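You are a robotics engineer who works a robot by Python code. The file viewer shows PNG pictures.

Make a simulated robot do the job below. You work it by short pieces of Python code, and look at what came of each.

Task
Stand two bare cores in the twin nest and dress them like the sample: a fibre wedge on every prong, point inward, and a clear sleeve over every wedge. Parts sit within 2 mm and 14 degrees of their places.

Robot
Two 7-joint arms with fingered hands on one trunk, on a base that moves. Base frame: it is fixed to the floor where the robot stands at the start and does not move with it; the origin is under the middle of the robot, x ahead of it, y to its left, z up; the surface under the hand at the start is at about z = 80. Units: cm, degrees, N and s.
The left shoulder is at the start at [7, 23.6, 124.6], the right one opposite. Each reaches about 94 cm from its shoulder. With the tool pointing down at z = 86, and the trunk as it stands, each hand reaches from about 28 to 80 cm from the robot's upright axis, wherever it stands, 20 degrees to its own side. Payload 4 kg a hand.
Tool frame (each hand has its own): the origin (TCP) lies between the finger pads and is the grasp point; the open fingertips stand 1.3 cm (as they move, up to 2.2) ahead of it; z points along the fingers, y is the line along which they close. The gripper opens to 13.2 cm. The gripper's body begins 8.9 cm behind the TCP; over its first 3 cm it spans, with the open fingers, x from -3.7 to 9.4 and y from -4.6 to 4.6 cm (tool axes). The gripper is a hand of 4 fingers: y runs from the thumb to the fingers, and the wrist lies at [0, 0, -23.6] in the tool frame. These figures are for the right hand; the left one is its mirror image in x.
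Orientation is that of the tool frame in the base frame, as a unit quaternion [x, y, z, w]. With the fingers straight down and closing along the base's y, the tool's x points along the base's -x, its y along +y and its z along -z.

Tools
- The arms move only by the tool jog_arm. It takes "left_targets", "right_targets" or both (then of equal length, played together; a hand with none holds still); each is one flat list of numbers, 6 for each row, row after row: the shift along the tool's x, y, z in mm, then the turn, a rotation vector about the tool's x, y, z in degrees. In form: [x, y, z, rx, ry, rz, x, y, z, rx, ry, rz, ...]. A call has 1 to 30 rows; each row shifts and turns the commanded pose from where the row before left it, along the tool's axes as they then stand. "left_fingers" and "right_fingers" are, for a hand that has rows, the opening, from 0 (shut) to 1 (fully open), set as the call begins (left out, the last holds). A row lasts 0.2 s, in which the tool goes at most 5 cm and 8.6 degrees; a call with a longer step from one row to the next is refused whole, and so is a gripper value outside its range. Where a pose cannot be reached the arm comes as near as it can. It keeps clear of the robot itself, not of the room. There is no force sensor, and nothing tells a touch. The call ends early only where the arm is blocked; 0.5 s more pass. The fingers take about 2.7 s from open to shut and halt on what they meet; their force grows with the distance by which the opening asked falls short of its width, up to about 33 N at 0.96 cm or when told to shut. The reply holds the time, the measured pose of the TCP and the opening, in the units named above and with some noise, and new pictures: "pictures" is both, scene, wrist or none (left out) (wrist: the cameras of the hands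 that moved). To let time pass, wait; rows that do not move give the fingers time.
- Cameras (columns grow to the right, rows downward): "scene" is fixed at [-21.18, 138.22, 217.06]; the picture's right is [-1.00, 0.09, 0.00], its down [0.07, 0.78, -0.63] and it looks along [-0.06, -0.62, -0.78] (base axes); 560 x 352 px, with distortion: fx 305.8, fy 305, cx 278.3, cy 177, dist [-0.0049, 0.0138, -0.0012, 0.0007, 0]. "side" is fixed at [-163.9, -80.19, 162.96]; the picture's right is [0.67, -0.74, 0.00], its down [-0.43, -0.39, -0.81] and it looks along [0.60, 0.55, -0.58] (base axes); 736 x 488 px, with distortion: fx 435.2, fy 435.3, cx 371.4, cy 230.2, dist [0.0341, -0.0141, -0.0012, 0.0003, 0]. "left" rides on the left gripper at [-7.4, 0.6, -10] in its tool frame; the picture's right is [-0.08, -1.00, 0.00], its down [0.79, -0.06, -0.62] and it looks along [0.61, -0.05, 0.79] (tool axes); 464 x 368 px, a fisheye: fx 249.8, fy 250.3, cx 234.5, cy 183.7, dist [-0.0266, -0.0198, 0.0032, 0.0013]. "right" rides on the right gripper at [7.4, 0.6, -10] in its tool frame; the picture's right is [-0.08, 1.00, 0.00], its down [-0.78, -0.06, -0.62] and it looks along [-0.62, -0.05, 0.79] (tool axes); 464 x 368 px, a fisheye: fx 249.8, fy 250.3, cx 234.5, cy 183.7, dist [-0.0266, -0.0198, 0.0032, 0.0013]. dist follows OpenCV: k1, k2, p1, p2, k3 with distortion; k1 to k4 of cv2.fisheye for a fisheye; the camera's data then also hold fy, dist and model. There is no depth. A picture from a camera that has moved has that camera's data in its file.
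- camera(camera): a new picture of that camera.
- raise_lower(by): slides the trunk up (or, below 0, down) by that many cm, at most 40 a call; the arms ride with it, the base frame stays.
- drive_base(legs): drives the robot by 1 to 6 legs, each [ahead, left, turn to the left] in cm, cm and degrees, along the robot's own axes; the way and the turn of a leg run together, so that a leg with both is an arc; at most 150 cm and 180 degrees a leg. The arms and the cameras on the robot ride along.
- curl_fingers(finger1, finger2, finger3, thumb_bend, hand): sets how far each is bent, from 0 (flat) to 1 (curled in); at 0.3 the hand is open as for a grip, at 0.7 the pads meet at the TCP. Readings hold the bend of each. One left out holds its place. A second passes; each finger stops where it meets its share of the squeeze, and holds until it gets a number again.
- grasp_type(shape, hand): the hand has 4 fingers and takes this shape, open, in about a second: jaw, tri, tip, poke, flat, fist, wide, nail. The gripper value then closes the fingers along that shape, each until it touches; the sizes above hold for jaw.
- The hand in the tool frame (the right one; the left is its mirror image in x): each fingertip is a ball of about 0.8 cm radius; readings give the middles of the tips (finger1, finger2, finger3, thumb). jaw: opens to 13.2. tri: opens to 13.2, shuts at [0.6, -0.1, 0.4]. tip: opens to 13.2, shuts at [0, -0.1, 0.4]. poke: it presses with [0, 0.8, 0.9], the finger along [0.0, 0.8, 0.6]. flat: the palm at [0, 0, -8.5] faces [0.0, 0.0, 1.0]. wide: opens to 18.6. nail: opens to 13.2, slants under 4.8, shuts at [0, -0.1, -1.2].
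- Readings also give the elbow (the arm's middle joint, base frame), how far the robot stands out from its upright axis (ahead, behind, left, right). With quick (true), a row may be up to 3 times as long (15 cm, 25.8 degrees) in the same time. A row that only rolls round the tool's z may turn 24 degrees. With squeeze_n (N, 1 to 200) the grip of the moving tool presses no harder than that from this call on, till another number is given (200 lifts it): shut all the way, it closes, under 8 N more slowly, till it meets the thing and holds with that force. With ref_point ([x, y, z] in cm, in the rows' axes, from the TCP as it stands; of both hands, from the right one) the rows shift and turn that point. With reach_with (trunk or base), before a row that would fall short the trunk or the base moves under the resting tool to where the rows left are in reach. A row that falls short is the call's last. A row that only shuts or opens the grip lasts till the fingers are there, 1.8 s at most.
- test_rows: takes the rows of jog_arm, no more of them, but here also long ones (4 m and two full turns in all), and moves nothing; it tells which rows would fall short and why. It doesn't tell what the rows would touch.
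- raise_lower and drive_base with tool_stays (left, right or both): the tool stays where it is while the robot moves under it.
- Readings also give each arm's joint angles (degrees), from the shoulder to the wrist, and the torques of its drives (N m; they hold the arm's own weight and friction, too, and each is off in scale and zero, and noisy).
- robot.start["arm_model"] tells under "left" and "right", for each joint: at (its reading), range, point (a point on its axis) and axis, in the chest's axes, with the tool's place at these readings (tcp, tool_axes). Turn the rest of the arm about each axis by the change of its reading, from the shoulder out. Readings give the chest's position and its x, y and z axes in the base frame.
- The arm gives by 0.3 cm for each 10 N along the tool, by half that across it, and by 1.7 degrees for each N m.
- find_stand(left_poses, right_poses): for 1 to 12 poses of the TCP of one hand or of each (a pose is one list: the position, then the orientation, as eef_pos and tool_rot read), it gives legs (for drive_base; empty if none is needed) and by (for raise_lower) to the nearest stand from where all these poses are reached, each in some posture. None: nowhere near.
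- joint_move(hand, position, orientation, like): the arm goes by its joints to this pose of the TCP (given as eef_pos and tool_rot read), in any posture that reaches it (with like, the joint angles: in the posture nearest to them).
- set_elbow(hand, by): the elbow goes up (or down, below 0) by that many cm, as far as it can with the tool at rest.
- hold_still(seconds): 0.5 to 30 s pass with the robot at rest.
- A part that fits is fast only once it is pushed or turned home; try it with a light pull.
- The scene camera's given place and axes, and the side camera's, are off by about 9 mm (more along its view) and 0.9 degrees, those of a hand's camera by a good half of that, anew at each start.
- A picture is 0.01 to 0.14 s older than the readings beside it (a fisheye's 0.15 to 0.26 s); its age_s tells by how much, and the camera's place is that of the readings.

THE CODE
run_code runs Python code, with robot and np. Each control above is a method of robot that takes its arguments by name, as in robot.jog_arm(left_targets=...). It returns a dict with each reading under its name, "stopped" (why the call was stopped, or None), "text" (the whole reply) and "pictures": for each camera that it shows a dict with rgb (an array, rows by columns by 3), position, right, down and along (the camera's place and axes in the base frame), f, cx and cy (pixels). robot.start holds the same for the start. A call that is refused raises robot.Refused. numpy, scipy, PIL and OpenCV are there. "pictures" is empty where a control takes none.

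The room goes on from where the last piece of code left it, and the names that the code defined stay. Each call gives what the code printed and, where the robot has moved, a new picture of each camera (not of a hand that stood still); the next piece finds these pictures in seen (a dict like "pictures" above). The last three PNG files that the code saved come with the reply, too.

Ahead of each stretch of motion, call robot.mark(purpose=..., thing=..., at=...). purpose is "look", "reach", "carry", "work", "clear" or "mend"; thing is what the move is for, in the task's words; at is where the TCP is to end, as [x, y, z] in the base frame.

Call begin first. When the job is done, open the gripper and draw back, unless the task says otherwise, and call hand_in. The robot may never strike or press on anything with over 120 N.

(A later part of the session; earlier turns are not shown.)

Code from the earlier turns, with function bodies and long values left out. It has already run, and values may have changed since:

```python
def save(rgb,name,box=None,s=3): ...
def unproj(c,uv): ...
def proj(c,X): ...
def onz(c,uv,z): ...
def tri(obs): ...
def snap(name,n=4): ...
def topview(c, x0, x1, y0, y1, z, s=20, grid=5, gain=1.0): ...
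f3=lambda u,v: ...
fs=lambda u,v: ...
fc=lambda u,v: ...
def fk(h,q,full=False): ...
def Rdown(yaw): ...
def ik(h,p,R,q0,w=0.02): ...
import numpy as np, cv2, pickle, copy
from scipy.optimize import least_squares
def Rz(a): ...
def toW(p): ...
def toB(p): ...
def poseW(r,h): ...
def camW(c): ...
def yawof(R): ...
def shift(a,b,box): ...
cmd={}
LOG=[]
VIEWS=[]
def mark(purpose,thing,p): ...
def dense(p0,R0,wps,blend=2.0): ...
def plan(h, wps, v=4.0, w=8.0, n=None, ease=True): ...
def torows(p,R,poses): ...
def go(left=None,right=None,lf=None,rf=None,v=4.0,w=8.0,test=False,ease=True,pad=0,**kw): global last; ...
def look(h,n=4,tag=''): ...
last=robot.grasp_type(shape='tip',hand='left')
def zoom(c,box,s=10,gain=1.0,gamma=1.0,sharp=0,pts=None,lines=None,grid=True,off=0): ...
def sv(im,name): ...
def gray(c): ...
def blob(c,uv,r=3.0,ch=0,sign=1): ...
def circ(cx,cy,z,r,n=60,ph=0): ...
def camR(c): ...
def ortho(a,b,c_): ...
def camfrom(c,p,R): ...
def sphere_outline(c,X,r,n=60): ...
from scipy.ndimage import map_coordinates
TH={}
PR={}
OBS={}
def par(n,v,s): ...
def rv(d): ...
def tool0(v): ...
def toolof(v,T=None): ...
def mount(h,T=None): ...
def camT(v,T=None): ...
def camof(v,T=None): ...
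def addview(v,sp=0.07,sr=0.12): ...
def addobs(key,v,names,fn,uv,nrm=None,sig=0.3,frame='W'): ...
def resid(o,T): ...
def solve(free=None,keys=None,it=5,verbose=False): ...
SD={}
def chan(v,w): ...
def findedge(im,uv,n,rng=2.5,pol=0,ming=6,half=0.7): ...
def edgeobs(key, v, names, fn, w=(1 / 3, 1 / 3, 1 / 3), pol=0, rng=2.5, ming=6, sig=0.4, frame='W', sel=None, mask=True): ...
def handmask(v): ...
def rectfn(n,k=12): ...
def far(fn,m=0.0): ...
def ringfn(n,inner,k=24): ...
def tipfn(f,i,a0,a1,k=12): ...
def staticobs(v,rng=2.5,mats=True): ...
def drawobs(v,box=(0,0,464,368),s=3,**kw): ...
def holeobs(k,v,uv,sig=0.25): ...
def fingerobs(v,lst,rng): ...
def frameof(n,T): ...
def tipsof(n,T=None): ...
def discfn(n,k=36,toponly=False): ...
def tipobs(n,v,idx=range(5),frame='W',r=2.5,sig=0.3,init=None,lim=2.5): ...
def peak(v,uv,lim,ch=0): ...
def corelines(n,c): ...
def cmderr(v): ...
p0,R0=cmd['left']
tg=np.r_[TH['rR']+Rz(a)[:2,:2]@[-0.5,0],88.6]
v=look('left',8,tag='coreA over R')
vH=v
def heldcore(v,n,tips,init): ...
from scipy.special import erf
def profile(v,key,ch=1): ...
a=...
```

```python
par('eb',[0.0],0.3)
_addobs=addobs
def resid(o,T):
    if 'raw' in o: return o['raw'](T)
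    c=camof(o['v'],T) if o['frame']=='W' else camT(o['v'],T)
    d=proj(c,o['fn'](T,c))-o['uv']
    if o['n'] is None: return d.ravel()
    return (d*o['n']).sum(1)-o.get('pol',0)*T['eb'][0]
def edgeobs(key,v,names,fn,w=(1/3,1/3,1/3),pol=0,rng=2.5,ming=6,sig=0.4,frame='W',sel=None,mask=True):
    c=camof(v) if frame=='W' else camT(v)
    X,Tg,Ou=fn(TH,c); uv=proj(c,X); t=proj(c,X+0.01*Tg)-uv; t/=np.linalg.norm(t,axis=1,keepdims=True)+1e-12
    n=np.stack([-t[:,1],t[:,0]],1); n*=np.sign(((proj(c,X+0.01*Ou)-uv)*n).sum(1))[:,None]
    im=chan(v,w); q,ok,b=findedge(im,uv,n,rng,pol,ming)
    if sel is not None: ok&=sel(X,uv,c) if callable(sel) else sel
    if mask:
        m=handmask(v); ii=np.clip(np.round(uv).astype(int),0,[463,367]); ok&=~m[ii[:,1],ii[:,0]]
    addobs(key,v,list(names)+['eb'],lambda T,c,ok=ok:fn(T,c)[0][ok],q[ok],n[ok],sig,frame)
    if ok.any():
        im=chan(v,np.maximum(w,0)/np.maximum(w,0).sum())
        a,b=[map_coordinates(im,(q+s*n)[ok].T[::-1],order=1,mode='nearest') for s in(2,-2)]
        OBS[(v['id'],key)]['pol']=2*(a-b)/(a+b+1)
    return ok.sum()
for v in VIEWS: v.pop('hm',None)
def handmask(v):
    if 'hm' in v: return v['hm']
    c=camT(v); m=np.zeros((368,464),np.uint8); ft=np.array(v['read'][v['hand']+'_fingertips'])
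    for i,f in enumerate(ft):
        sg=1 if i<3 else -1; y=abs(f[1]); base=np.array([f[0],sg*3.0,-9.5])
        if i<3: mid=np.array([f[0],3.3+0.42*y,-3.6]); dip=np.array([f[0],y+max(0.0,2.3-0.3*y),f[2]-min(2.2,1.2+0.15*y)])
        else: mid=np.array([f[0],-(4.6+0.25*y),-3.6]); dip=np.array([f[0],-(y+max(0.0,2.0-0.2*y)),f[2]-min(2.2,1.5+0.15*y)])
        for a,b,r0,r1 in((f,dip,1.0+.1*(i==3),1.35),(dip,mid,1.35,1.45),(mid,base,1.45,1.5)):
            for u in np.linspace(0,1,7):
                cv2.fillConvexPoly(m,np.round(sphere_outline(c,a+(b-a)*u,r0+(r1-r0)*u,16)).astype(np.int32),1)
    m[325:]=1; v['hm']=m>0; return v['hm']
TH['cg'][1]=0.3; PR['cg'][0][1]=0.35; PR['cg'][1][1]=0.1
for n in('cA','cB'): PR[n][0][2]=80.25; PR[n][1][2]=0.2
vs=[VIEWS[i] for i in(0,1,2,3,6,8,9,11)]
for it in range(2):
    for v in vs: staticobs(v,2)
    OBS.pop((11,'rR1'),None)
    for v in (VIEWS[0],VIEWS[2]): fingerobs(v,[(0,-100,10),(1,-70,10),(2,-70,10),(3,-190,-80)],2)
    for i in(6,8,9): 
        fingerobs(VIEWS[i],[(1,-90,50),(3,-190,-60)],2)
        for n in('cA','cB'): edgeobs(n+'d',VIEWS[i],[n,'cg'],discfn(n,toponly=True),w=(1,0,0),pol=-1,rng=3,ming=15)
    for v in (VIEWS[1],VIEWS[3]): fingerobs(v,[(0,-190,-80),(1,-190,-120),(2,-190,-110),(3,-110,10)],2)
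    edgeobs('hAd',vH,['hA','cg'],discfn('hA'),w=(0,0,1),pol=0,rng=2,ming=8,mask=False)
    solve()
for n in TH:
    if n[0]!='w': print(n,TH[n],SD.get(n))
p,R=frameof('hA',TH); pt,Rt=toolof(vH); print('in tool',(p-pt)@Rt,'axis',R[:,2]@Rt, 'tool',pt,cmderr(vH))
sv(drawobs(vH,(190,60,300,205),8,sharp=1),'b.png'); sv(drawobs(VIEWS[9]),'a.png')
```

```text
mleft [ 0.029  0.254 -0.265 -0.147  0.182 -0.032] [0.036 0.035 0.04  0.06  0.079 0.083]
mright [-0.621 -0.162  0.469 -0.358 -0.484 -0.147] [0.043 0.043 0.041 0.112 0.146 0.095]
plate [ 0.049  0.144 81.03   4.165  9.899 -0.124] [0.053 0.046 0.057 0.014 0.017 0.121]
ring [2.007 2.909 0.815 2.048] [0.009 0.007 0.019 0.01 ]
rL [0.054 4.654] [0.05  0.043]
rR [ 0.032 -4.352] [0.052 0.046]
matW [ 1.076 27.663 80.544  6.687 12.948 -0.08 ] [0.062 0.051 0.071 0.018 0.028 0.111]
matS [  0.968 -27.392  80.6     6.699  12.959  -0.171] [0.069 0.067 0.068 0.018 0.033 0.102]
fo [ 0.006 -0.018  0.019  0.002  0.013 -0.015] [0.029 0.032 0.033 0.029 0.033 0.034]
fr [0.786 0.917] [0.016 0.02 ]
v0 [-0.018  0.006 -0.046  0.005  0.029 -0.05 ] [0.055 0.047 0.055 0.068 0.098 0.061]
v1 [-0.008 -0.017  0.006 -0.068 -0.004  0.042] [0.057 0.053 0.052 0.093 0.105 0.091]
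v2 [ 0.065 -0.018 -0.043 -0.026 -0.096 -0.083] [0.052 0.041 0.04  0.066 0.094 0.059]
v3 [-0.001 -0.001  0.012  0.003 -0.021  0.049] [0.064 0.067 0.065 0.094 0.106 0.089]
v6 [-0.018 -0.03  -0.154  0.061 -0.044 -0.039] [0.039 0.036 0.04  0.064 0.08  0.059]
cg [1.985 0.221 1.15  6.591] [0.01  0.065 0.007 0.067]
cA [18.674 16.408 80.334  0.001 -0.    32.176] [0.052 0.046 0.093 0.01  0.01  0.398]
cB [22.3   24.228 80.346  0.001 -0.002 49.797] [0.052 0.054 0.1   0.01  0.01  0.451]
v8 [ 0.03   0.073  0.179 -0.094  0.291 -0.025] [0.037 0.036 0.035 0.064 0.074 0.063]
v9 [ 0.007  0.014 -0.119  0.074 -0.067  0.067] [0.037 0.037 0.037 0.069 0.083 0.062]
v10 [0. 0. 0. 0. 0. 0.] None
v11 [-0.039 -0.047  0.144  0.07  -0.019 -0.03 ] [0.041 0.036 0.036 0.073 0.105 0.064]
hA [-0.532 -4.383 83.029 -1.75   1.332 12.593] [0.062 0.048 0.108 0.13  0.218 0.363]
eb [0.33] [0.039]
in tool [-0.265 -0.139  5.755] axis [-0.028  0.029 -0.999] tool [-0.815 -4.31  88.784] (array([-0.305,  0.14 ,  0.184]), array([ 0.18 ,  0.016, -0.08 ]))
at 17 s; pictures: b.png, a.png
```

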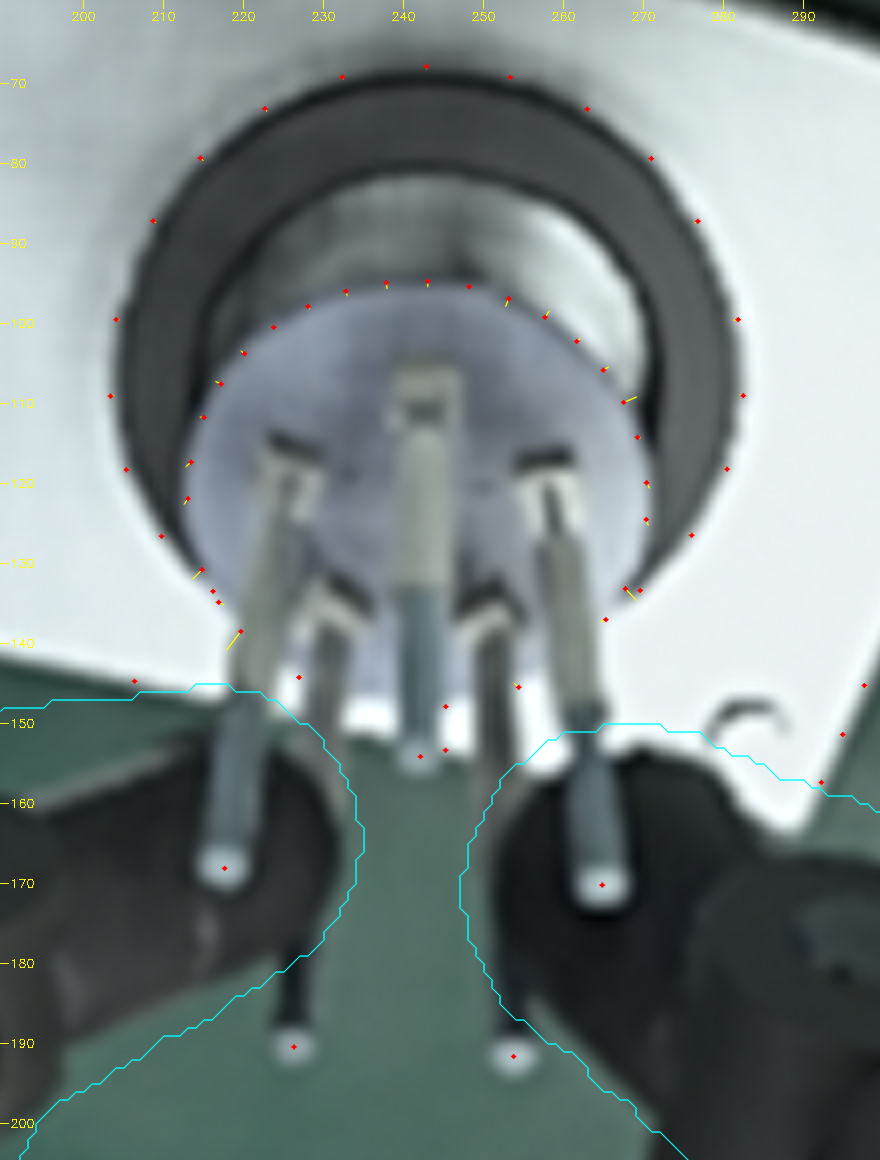

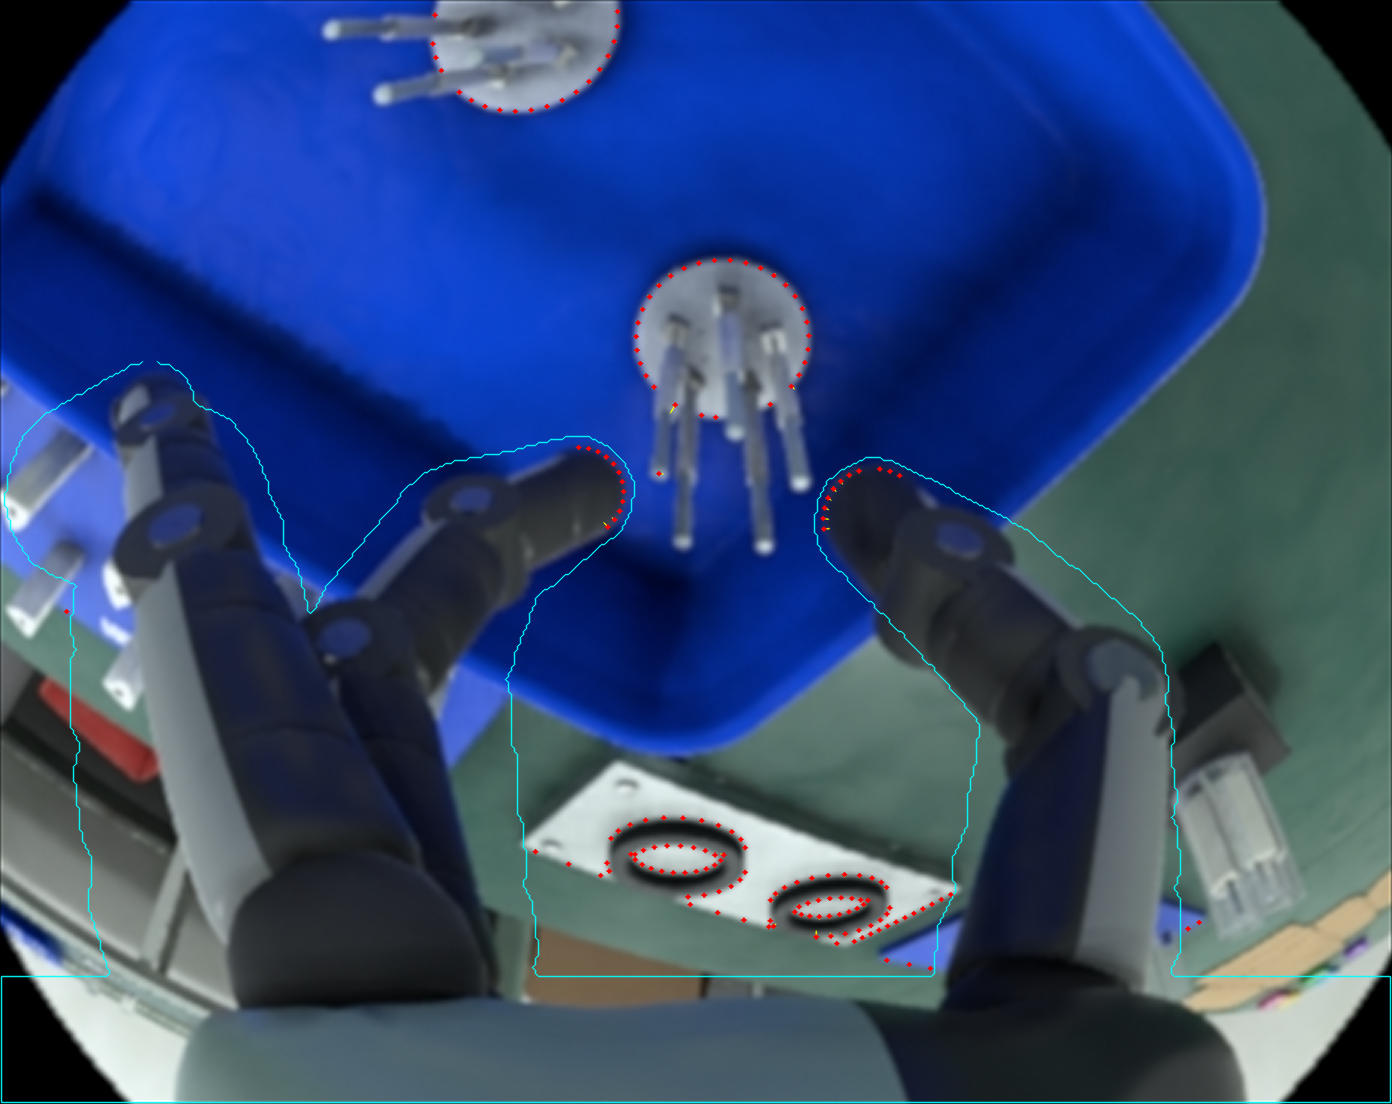

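```python
for n in TH:
    if n[0]=='v': PR[n][1][:3]=0.12; PR[n][1][3:]=0.15
def addview(v,sp=0.12,sr=0.15): par('v%d'%v['id'],np.zeros(6),[sp]*3+[sr]*3)
def moveobj(v,p,R,p1,R1):
    # commanded pose that takes the held object from (p,R) to (p1,R1), given view v
    pt,Rt=toolof(v); D=R1@R.T; pt1=p1+D@(pt-p)
    return v['cmd'][0]+(pt1-pt), D@v['cmd'][1]
p,R=frameof('hA',TH)
tp,tR=moveobj(vH,p,R,np.r_[TH['rR'],82.15],Rz(TH['hA'][5]))
go(left=[(tp,tR)],v=0.5)
v=look('left',8,tag='coreA mouth'); addview(v); vn='v%d'%v['id']
def locate(v,drop=(),rngs=(4,2)):
    vn='v%d'%v['id']
    if vn not in TH: addview(v)
    for rng in rngs:
        staticobs(v,rng)
        for k in drop: OBS.pop((v['id'],k),None)
        solve([vn],[k for k in OBS if k[0]==v['id']])
locate(v,['rR1'])
pt0,Rt0=toolof(vH); pt,Rt=toolof(v); tips=pt+((tipsof('hA')-pt0)@Rt0)@Rt.T
uv=proj(camof(v),tips); tq=[blob(v,peak(v,u,2.5),2.5) for u in uv]; print(np.array(tq)-uv)
heldcore(v,'hA2',[tq[i] if np.linalg.norm(tq[i]-uv[i])<2 else uv[i] for i in range(5)],np.r_[TH['rR'],82.15,0,0,12])
print(TH['rR'],cmderr(v))
sv(zoom(v,(190,70,300,205),9,sharp=1,lines=corelines('hA2',camof(v))+[(proj(camof(v),circ(*TH['rR'],81.85,2.05)),(0,255,0))]),'b.png')
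sv(zoom(v,(190,70,300,205),9,sharp=1),'a.png')
```

```text
left t 18.0 at [-0.33 -4.56 87.83] yaw 10.1 err [-0.25  0.04  0.12] [0.27 0.29 0.07] grip 1.22 q [100.4, 1.7, -112.3, 96.4, -69.1, 6.8, -75.5]
[[ 73.93  217.445]
 [  4.796   1.012]
 [  1.956  -0.175]
 [ 39.586   0.228]
 [ 10.372  -2.374]]
hA2 [-0.023 -4.449 82.29  -0.637  0.222 12.523] [0.017 0.009 0.035 0.094 0.127 0.376] in tool [-0.251 -0.139  5.77 ] axis [-0.029  0.029 -0.999] tool [-0.409 -4.484 88.054]
[ 0.032 -4.352] (array([-0.329,  0.111,  0.342]), array([-0.467,  0.201, -0.166]))
at 18 s; pictures: scene, left, side, b.png, a.png
```

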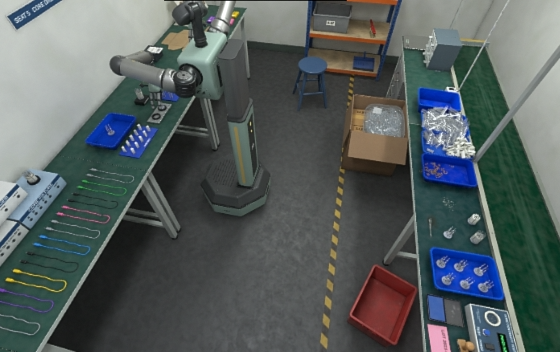

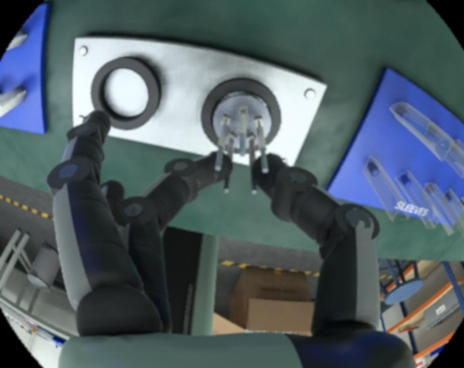

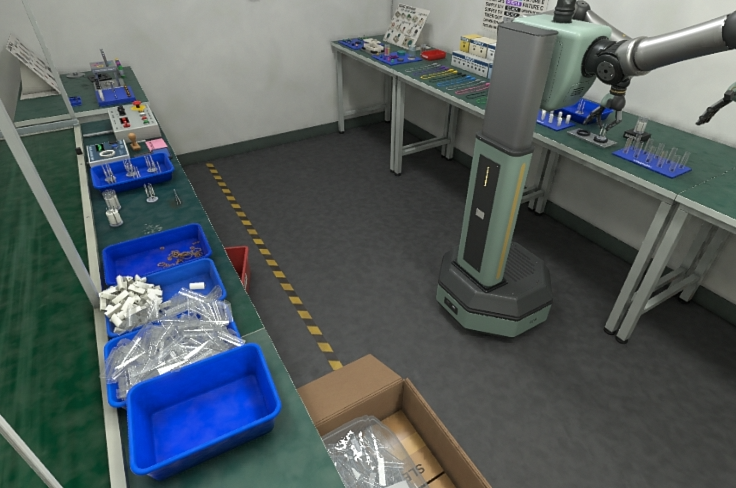

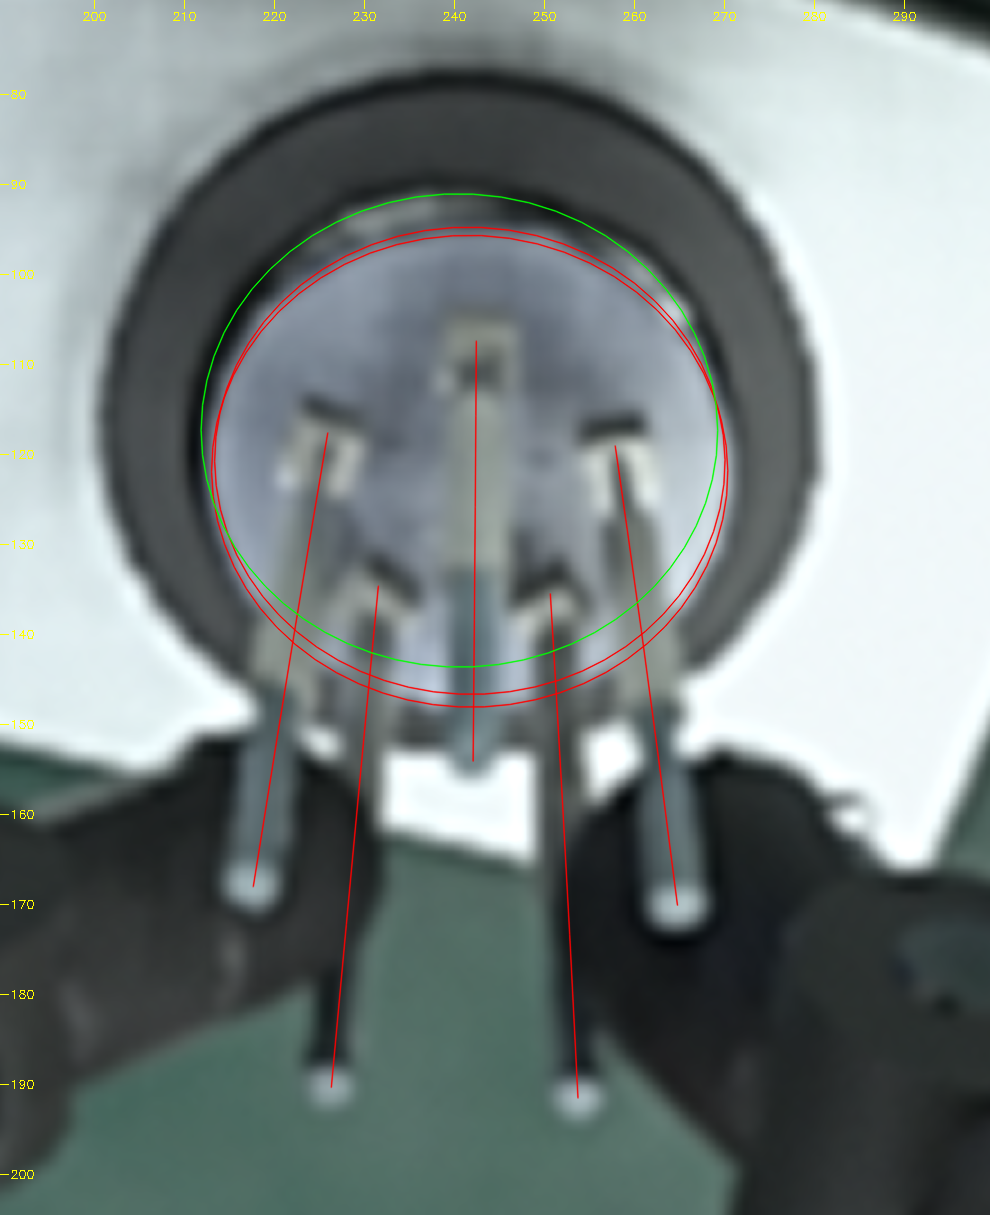

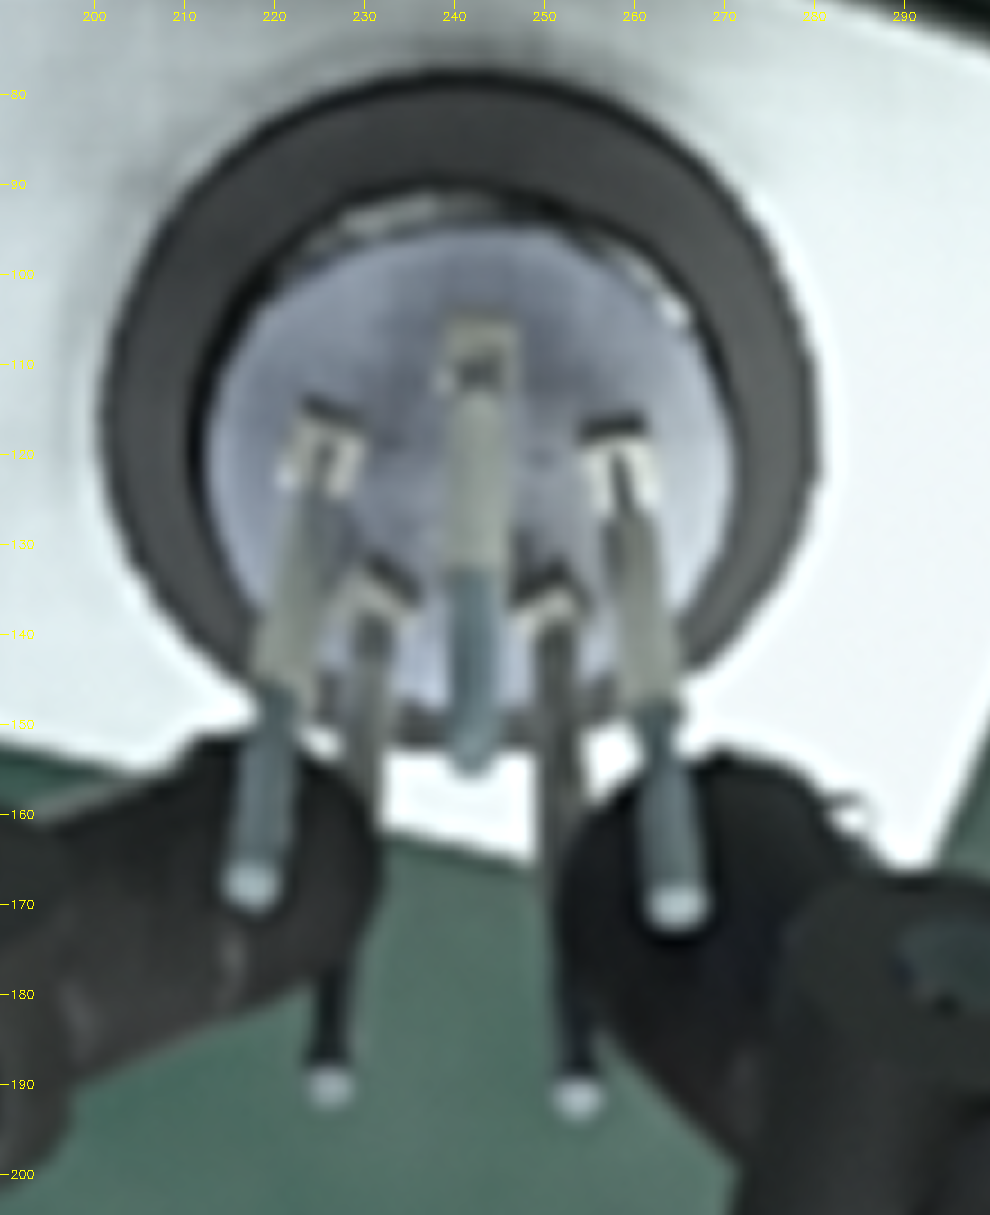

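```python
v1=v; v=look('left',4,tag='coreA mouth2'); locate(v,['rR1'])
print(shift(v1,v,(70,30,200,130)),v1['age_s'],v['age_s'],v1['position'],v['position'],v1['right'],v['right'])
print(cmderr(v),TH['v%d'%v['id']],SD['v%d'%v['id']])
sv(drawobs(v),'a.png')
for k in OBS:
    if k[0]==v['id']: r0=resid(OBS[k],TH); print(k,r0.round(1))
```

```text
[0.    0.001] 0.215 0.215 [ 6.583 -2.883 98.07 ] [ 6.583 -2.883 98.07 ] [ 0.249 -0.968 -0.029] [ 0.249 -0.968 -0.029]
(array([-0.328,  0.111,  0.342]), array([-0.464,  0.202, -0.167])) [-0.026 -0.08   0.196 -0.708  0.105 -0.14 ] [0.016 0.01  0.012 0.056 0.115 0.036]
(13, 'plate') [ 0.2  0.1  0.2  0.2  0.3 -0.1 -0.1 -0.  -0.  -0.1 -0.1 -0.1 -0.1 -0.2 -0.2  0.   0.1  0.1  0.   0.   0.2  0.2  0.1  0.  -0. ]
(13, 'rL0') [-0.1  0.1  0.1 -0.1 -0.3 -0.2 -0.3 -0.4 -0.2 -0.2  0.   0.2 -0.  -0.1  0.   0.1 -0.3 -0.2 -0.2]
(13, 'rL1') [ 0.1 -0.1 -0.3  0.4 -0.2 -0.3 -0.2  0.3  0.  -0.1  0.2  0.1  0.   0.2  0.4  0.3 -0.3 -0.   0.3  0.1  0.2  0.2  0.2  0.2]
(13, 'rR0') [-0.2  0.2  0.3  0.2  0.3  0.1  0.4  0.1  0.  -0.2 -0.1 -2.3 -0.3  0.1 -0.2  0.1  0.1  0.   0.1 -0. ]
(13, 'matW') [0.  0.  0.1 0. ]
(13, 'matS') [ 0.1  0.1  0.   0.   0.   0.1  0.5  0.1  0.   0.2 -0.3  0.2  0.2  0.3  0.3  0.4]
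at 18 s; pictures: a.png
```

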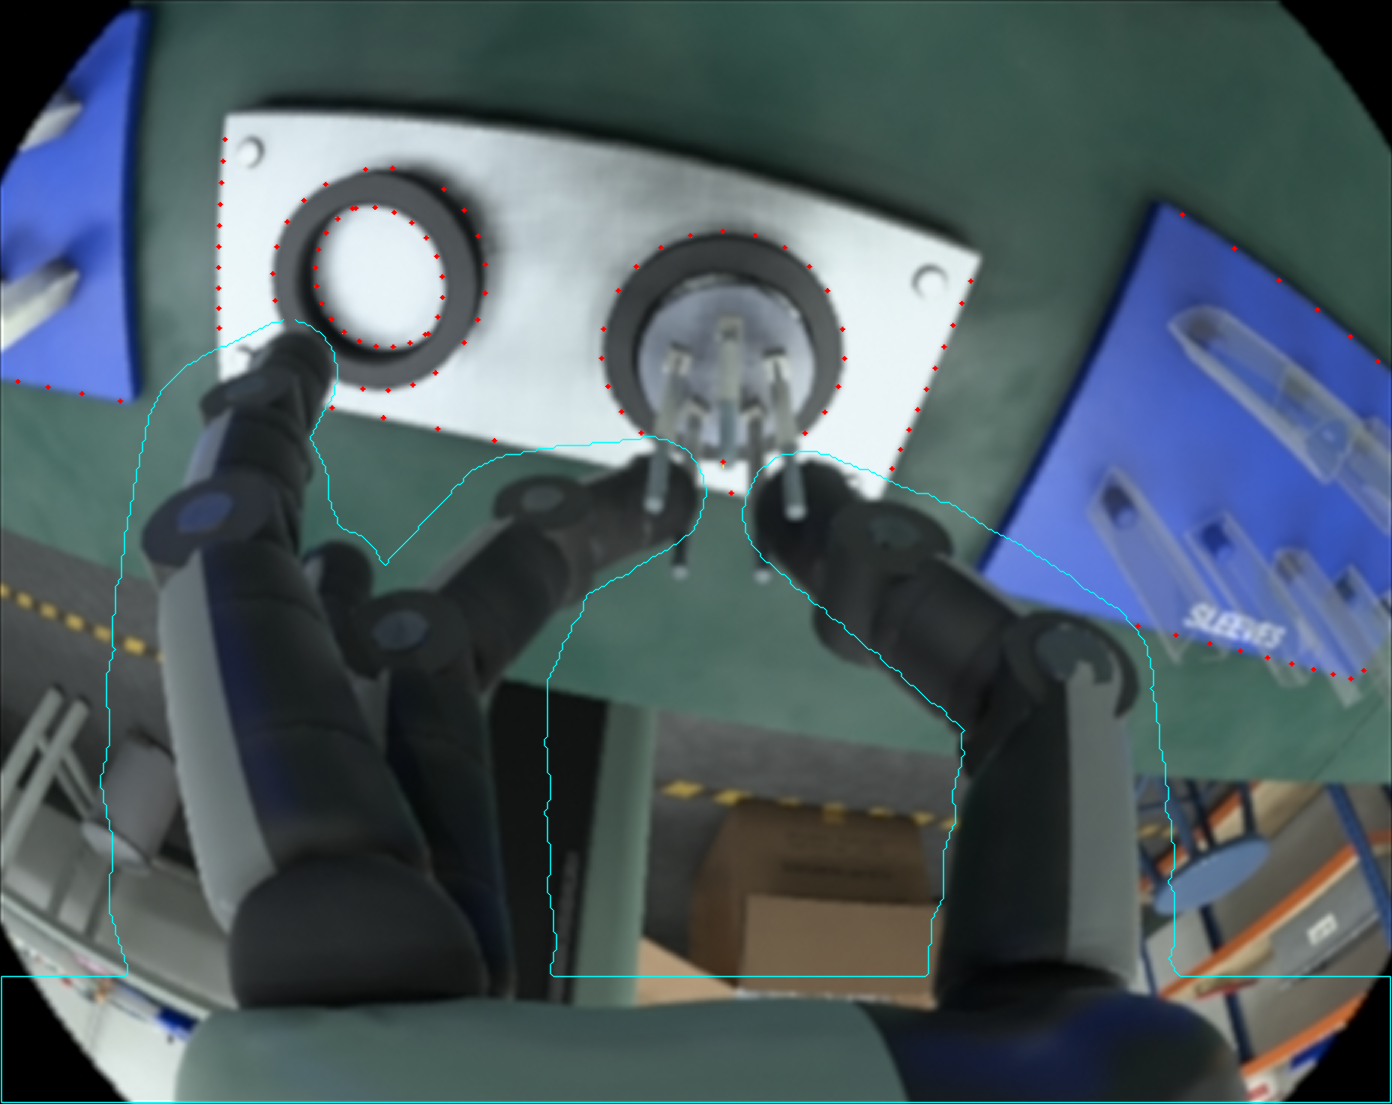

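```python
last=robot.hold_still(seconds=0.5)
v=look('left',4,tag='coreA mouth3'); locate(v,['rR1'])
print(shift(v1,v,(70,30,200,130)),v['age_s'],v1['position'],v['position'],v1['right'],v['right'])
print(cmderr(v),TH['v%d'%v['id']],SD['v%d'%v['id']]); print(poseW(last,'left')[0]-cmd['left'][0])
pt0,Rt0=toolof(vH); pt,Rt=toolof(v); p,R=frameof('hA',TH); pA=pt+Rt@((p-pt0)@Rt0); RA=Rt@Rt0.T@R
print(pA,RA[:,2],TH['rR'])
```

```text
[0.658 1.77 ] 0.226 [ 6.583 -2.883 98.07 ] [ 6.594 -2.849 98.1  ] [ 0.249 -0.968 -0.029] [ 0.249 -0.968 -0.029]
(array([-0.231,  0.167,  0.049]), array([ 0.319, -0.048, -0.041])) [ 0.052 -0.055 -0.121  0.098 -0.087 -0.014] [0.016 0.01  0.011 0.055 0.114 0.037]
[-0.242  0.072  0.138]
[ 0.113 -4.311 82.015] [-0.001 -0.002  1.   ] [ 0.032 -4.352]
at 19 s; pictures: scene, side
```

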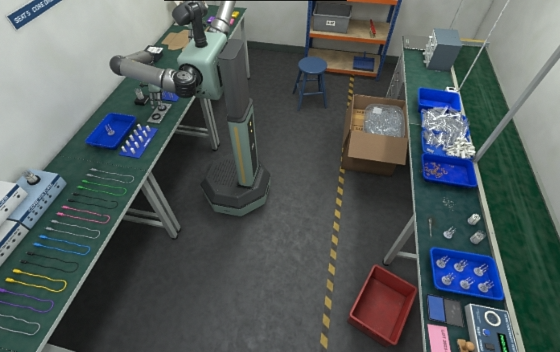

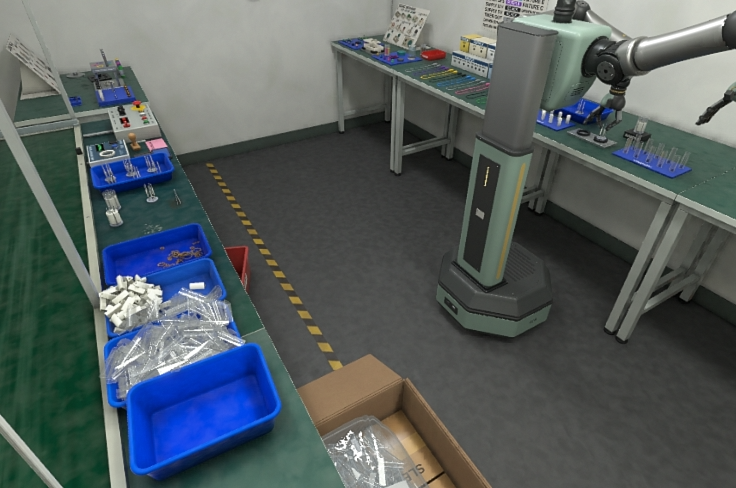

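```python
for i in(8,11,12,13,9,6):
    PR['v%d'%i][1][:3]=[0.15,0.15,0.3] if i!=6 else 0.15; PR['v%d'%i][1][3:]=0.4 if i!=6 else 0.2
for k in [k for k in OBS if k[0] in(12,13)]: OBS.pop(k)
p0,R0=cmd['left']
mark('carry','bare core',p0+[-0.08,-0.04,-0.95])
go(left=[(p0+[-0.08,-0.04,-0.15],R0,0.3),(p0+[-0.08,-0.04,-0.95],R0,0.4)],pad=2,ease=False)
v=look('left',4,tag='coreA in'); locate(v,['rR1']); print(cmderr(v))
pt,Rt=toolof(v); pA=pt+Rt@((p-pt0)@Rt0); print(pA)
uv=proj(camof(v),pt+((tipsof('hA')-pt0)@Rt0)@Rt.T)
sv(zoom(v,(190,70,300,205),9,sharp=1,pts=uv,lines=[(proj(camof(v),circ(*TH['rR'],81.85,2.17)),(0,255,0))]),'b.png')
```

```text
left t 20.0 at [-0.27 -4.5  86.89] yaw 10.1 err [-0.11  0.14  0.13] [0.27 0.29 0.07] grip 1.19 q [99.4, 1.4, -113.0, 95.9, -68.5, 5.9, -75.8]
(array([-0.172,  0.164,  0.07 ]), array([ 0.354, -0.034, -0.046]))
[ 0.09  -4.351 81.086]
at 20 s; pictures: scene, left, side, b.png
```

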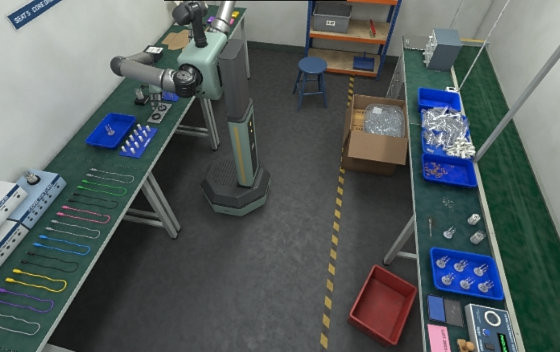

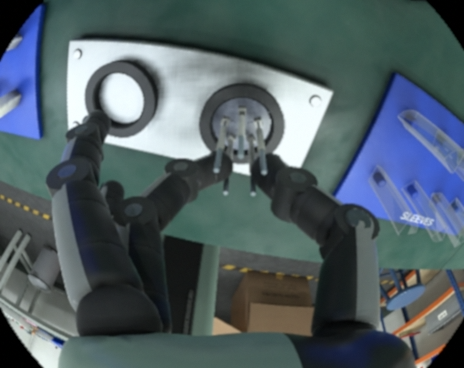

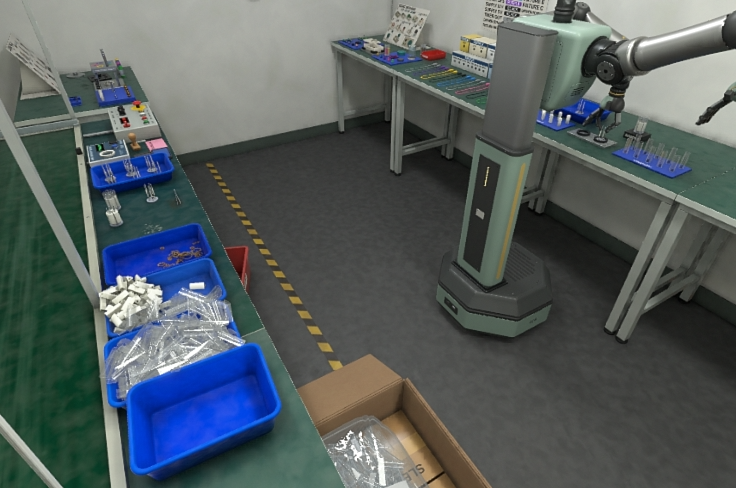

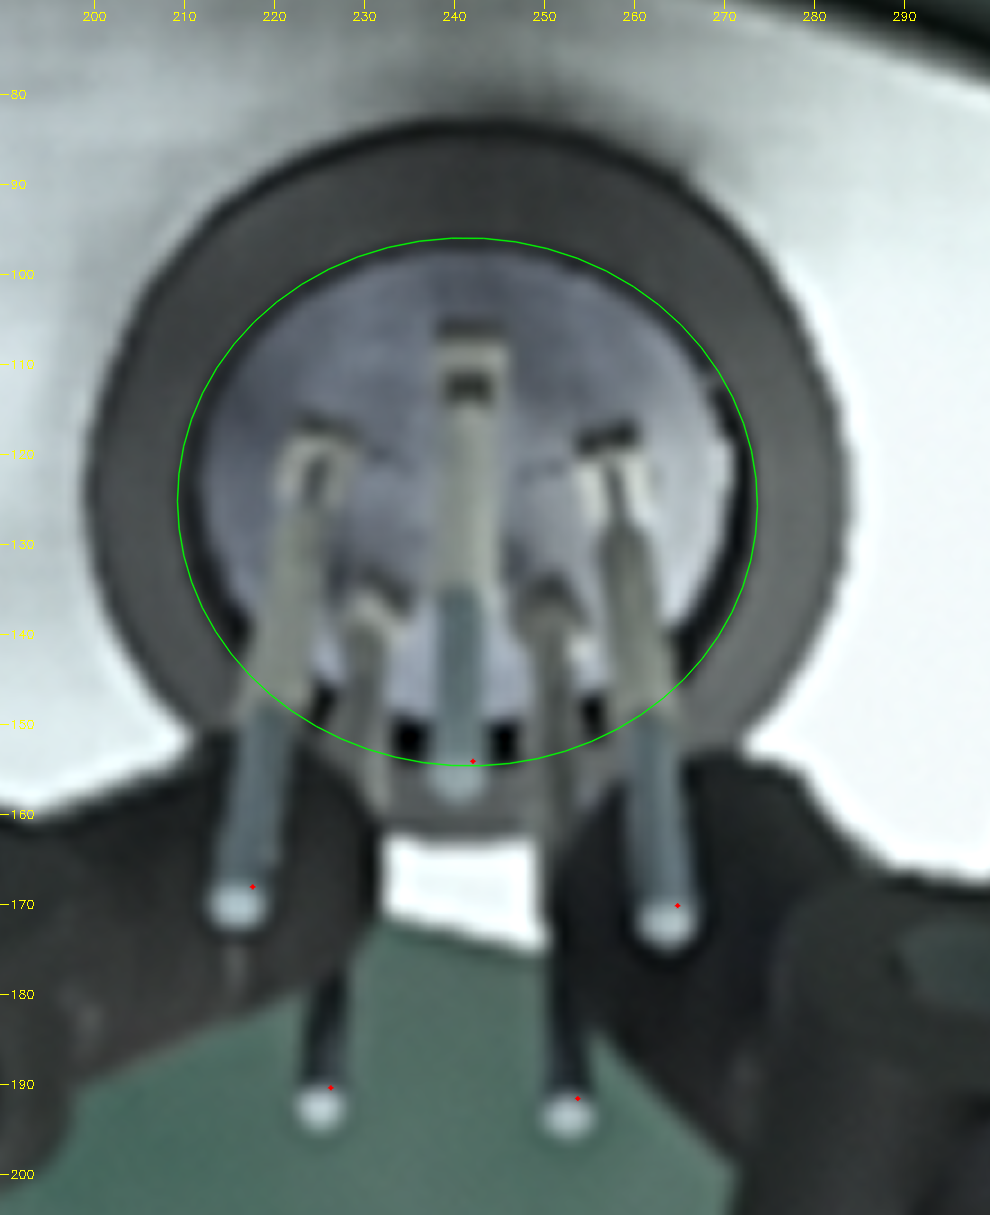

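```python
p0,R0=cmd['left']
mark('clear','bare core',p0+[0,0,4])
go(left=[(p0,R0)],lf=0.27,pad=2)
v=look('left',4,tag='coreA released'); locate(v,['rR1']); vA1=v
print(last['left_grip_width'])
a=TH['cB'][5]-36; gB=np.r_[TH['cB'][:2]+Rz(a)[:2,:2]@[0.495,0.03],86.2]
mark('reach','bare core',gB)
go(left=[(p0+[0,0,3.2],R0,2.0),(p0+[2,2.5,5],Rdown(10),3),(gB+[-2,-2,5],Rdown(a),4.5),(gB+[0,0,3.2],Rdown(a),2.5)],pad=2)
v=look('left',4,tag='preB'); addview(v); staticobs(v,3,mats=False)
edgeobs('cBd',v,['cB','cg'],discfn('cB',toponly=True),w=(1,0,0),pol=-1,rng=4,ming=15); solve(['v%d'%v['id']])
edgeobs('cBd',v,['cB','cg'],discfn('cB',toponly=True),w=(1,0,0),pol=-1,rng=2,ming=15); tipobs('cB',v); solve(['v%d'%v['id']])
print(cmderr(v),TH['v%d'%v['id']])
sv(drawobs(v),'a.png'); sv(zoom(vA1,(190,70,300,205),9,sharp=1),'b.png')
```

```text
left t 21.8 at [-0.29 -4.5  86.84] yaw 10.1 err [-0.13  0.13  0.08] [0.27 0.29 0.07] grip 3.68 q [99.4, 1.4, -113.0, 96.0, -68.5, 5.8, -75.7]
3.68
left t 24.9 at [22.69 24.37 89.16] yaw 13.8 err [-0.08 -0.   -0.24] [0.11 0.03 0.05] grip 3.68 q [99.8, 17.6, -128.8, 52.3, -65.8, 28.8, -127.9]
(array([-0.283,  0.072, -0.228]), array([ 0.048, -0.102,  0.037])) [-0.153 -0.05  -0.046  0.026 -0.013  0.033]
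at 25 s; pictures: scene, left, side, a.png, b.png
```

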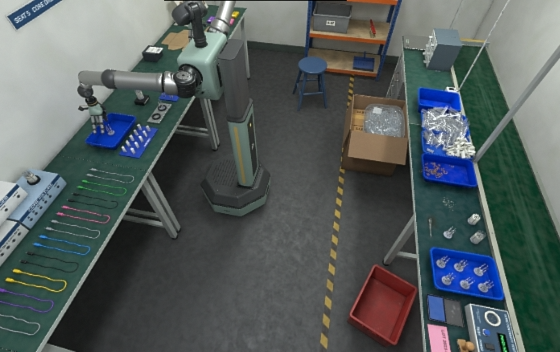

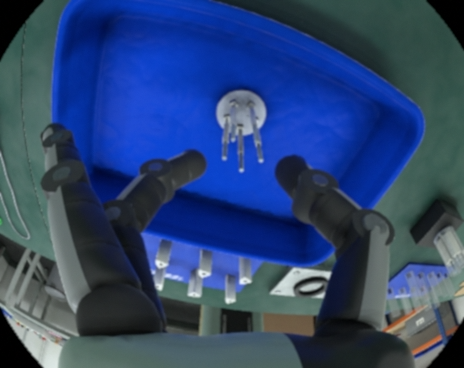

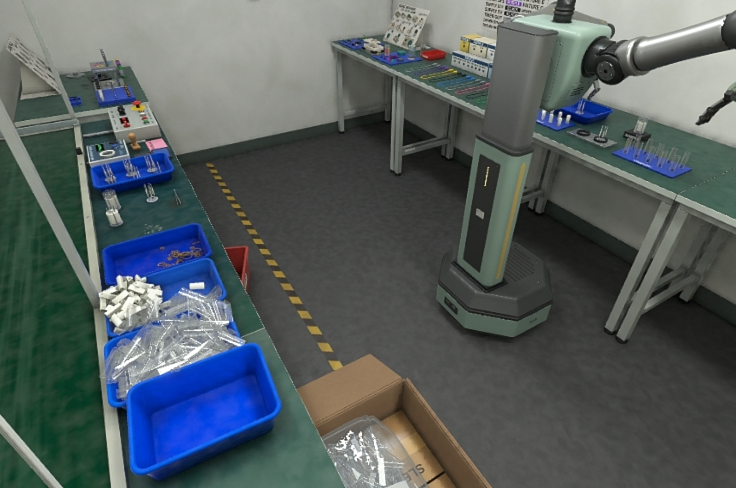

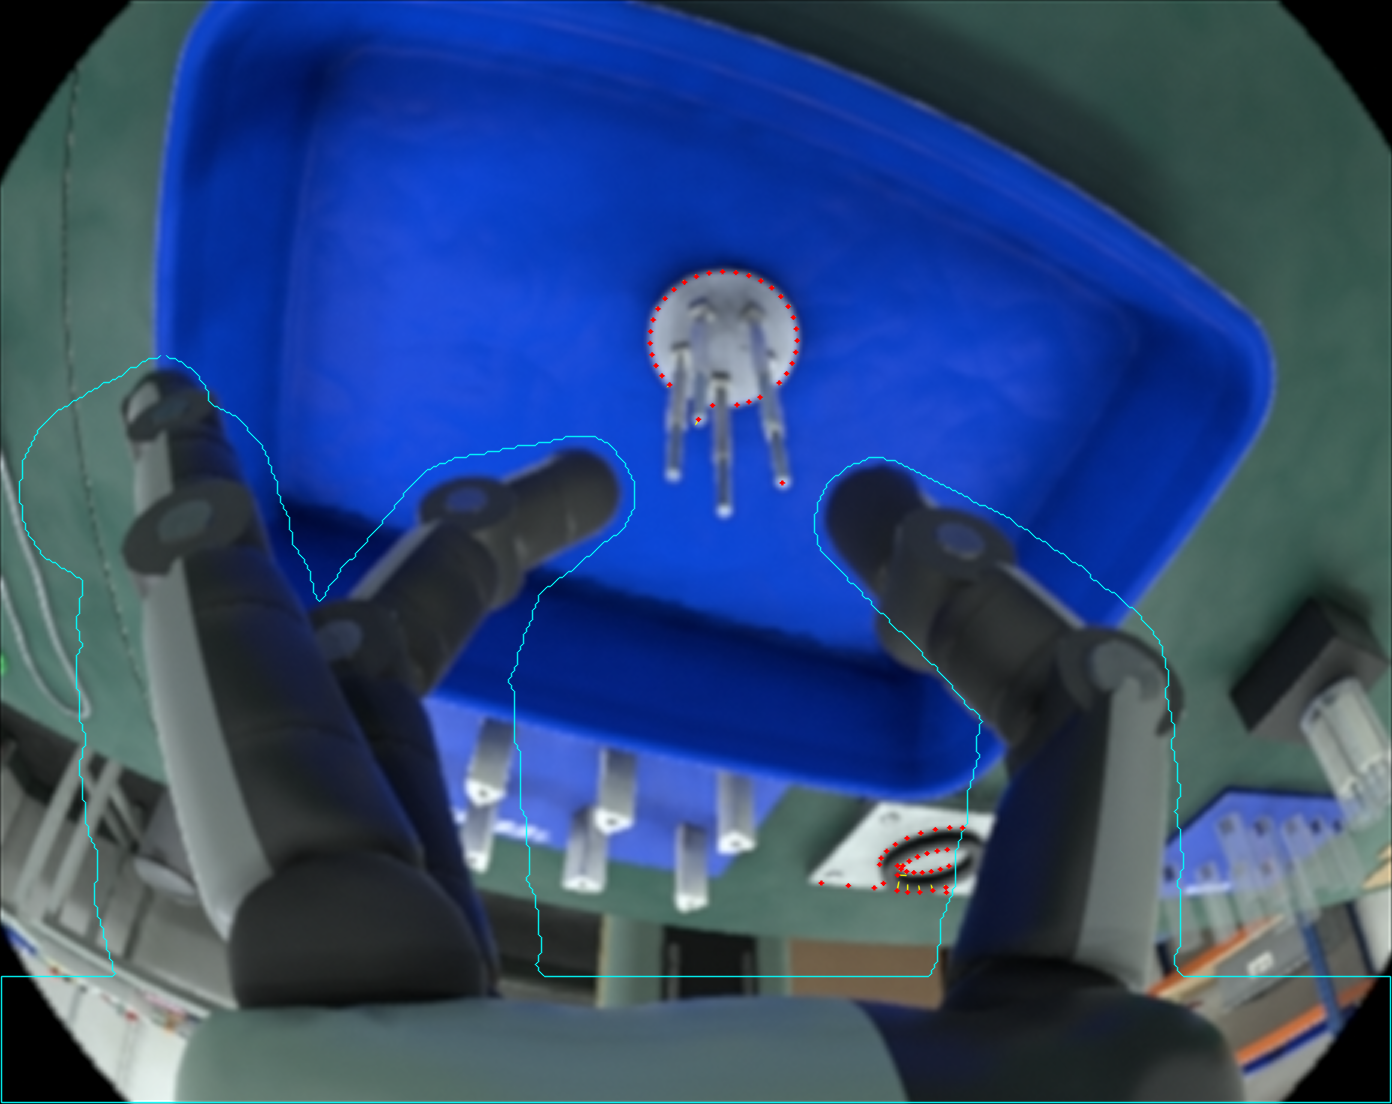

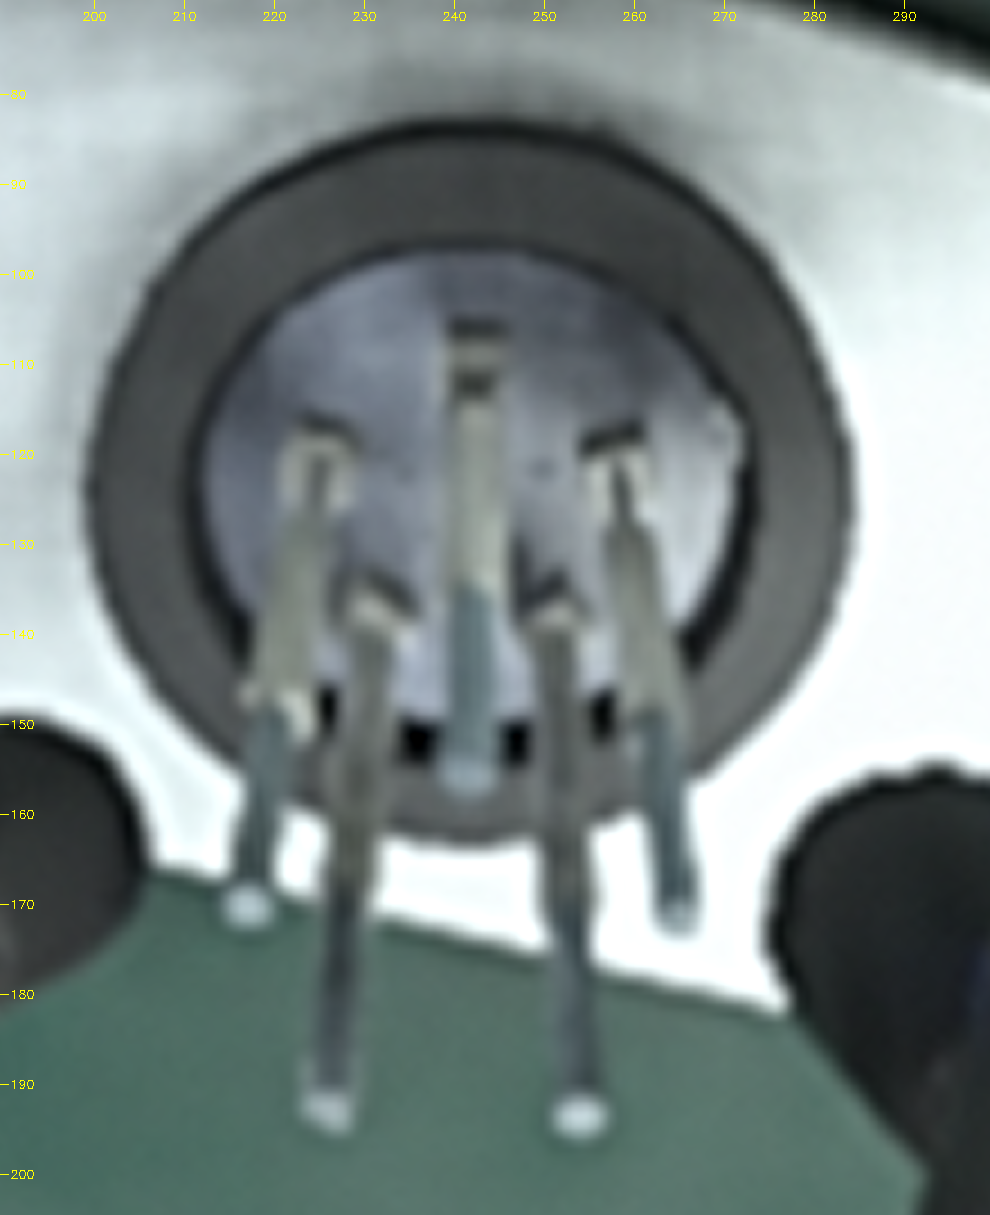

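```python
def dogpeak(v,uv,lim=2.5,s1=1.2,s2=2.6,w=(0.6,0.4,0),sign=1):
    im=chan(v,w)*sign; d=cv2.GaussianBlur(im,(0,0),s1)-cv2.GaussianBlur(im,(0,0),s2)
    g=np.arange(-lim,lim+.01,0.1); X,Y=np.meshgrid(uv[0]+g,uv[1]+g)
    x0,y0=max(int(uv[0])-12,0),max(int(uv[1])-12,0); sub=d[y0:y0+25,x0:x0+25]
    z=map_coordinates(sub,[Y-y0,X-x0],order=3,mode='nearest'); rr=np.hypot(X-uv[0],Y-uv[1]); z[rr>lim]=-1e9; k=z.argmax()
    return np.array([X.ravel()[k],Y.ravel()[k]]),z.ravel()[k],rr.ravel()[k]<lim-0.15
def tipobs(n,v,idx=range(5),frame='W',sig=0.35,init=None,lim=2.5,minr=5):
    c=camof(v) if frame=='W' else camT(v); uv=proj(c,tipsof(n)) if init is None else np.array(init); I=[];Q=[]
    for i in idx:
        q,z,ok=dogpeak(v,uv[i],lim)
        if ok and z>minr: I.append(i); Q.append(q)
    addobs(n+'t',v,[n,'cg'],lambda T,c:tipsof(n,T)[I],Q,None,sig,frame); return I
print(tipobs('cB',v)); OBS.pop((v['id'],'rL1'),None); solve(['v%d'%v['id']])
e=cmderr(v)[0]; print(e)
mark('reach','bare core',gB)
go(left=[(gB-e,Rdown(a))],v=1.2)
p0,R0=cmd['left']
go(left=[(p0,R0)],lf=0,squeeze_n=7)
print(last['left_fingertips'],last['left_bend'])
assert 0.9<last['left_grip_width']<1.8
a=0; tg=np.r_[TH['rL']+Rz(a)[:2,:2]@[0.4,0],88.4]-[-0.2,0.15,0]
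mark('carry','bare core',tg-[0,0,1.6])
go(left=[(p0+[0,0,1.2],R0,1.2),(p0+[-0.5,-0.3,5.0],R0,2.5),(p0+[-3,-3,6.5],Rdown(12),3),(np.r_[4,8,92.4],Rdown(3),4),(tg+[0,0,1.5],Rdown(a),3),(tg,Rdown(a),1.5)],pad=2)
v=look('left',4,tag='coreB over L'); locate(v,['rL1','rR1']); print(cmderr(v)); vH=v
sv(zoom(v,(180,55,310,215),7,sharp=1),'b.png')
```

```text
[0, 1, 2, 3, 4]
[-0.288  0.084 -0.215]
left t 26.2 at [22.97 24.26 86.41] yaw 13.8 err [-0.1  -0.03 -0.01] [0.11 0.03 0.05] grip 3.68 q [96.4, 15.9, -129.7, 48.8, -63.5, 28.8, -128.1]
left t 27.9 at [22.97 24.27 86.43] yaw 14.0 err [-0.09 -0.02  0.01] [0.11 0.03 0.17] grip 1.3 q [96.5, 16.0, -129.7, 48.8, -63.5, 28.8, -128.1]
[[-2.29, 9.9, -0.96], [-0.03, 1.41, 0.48], [2.37, 9.89, -0.87], [0.0, -1.41, 0.31]] [0.04, 0.67, 0.04, 0.67]
left t 31.0 at [ 0.54  4.82 88.47] yaw 0.2 err [-0.11  0.32  0.07] [0.21 0.15 0.15] grip 1.14 q [101.2, 17.8, -113.1, 106.3, -68.4, 4.9, -92.2]
(array([-0.189,  0.159, -0.172]), array([0.088, 0.127, 0.189]))
at 31 s; pictures: scene, left, side, b.png
```

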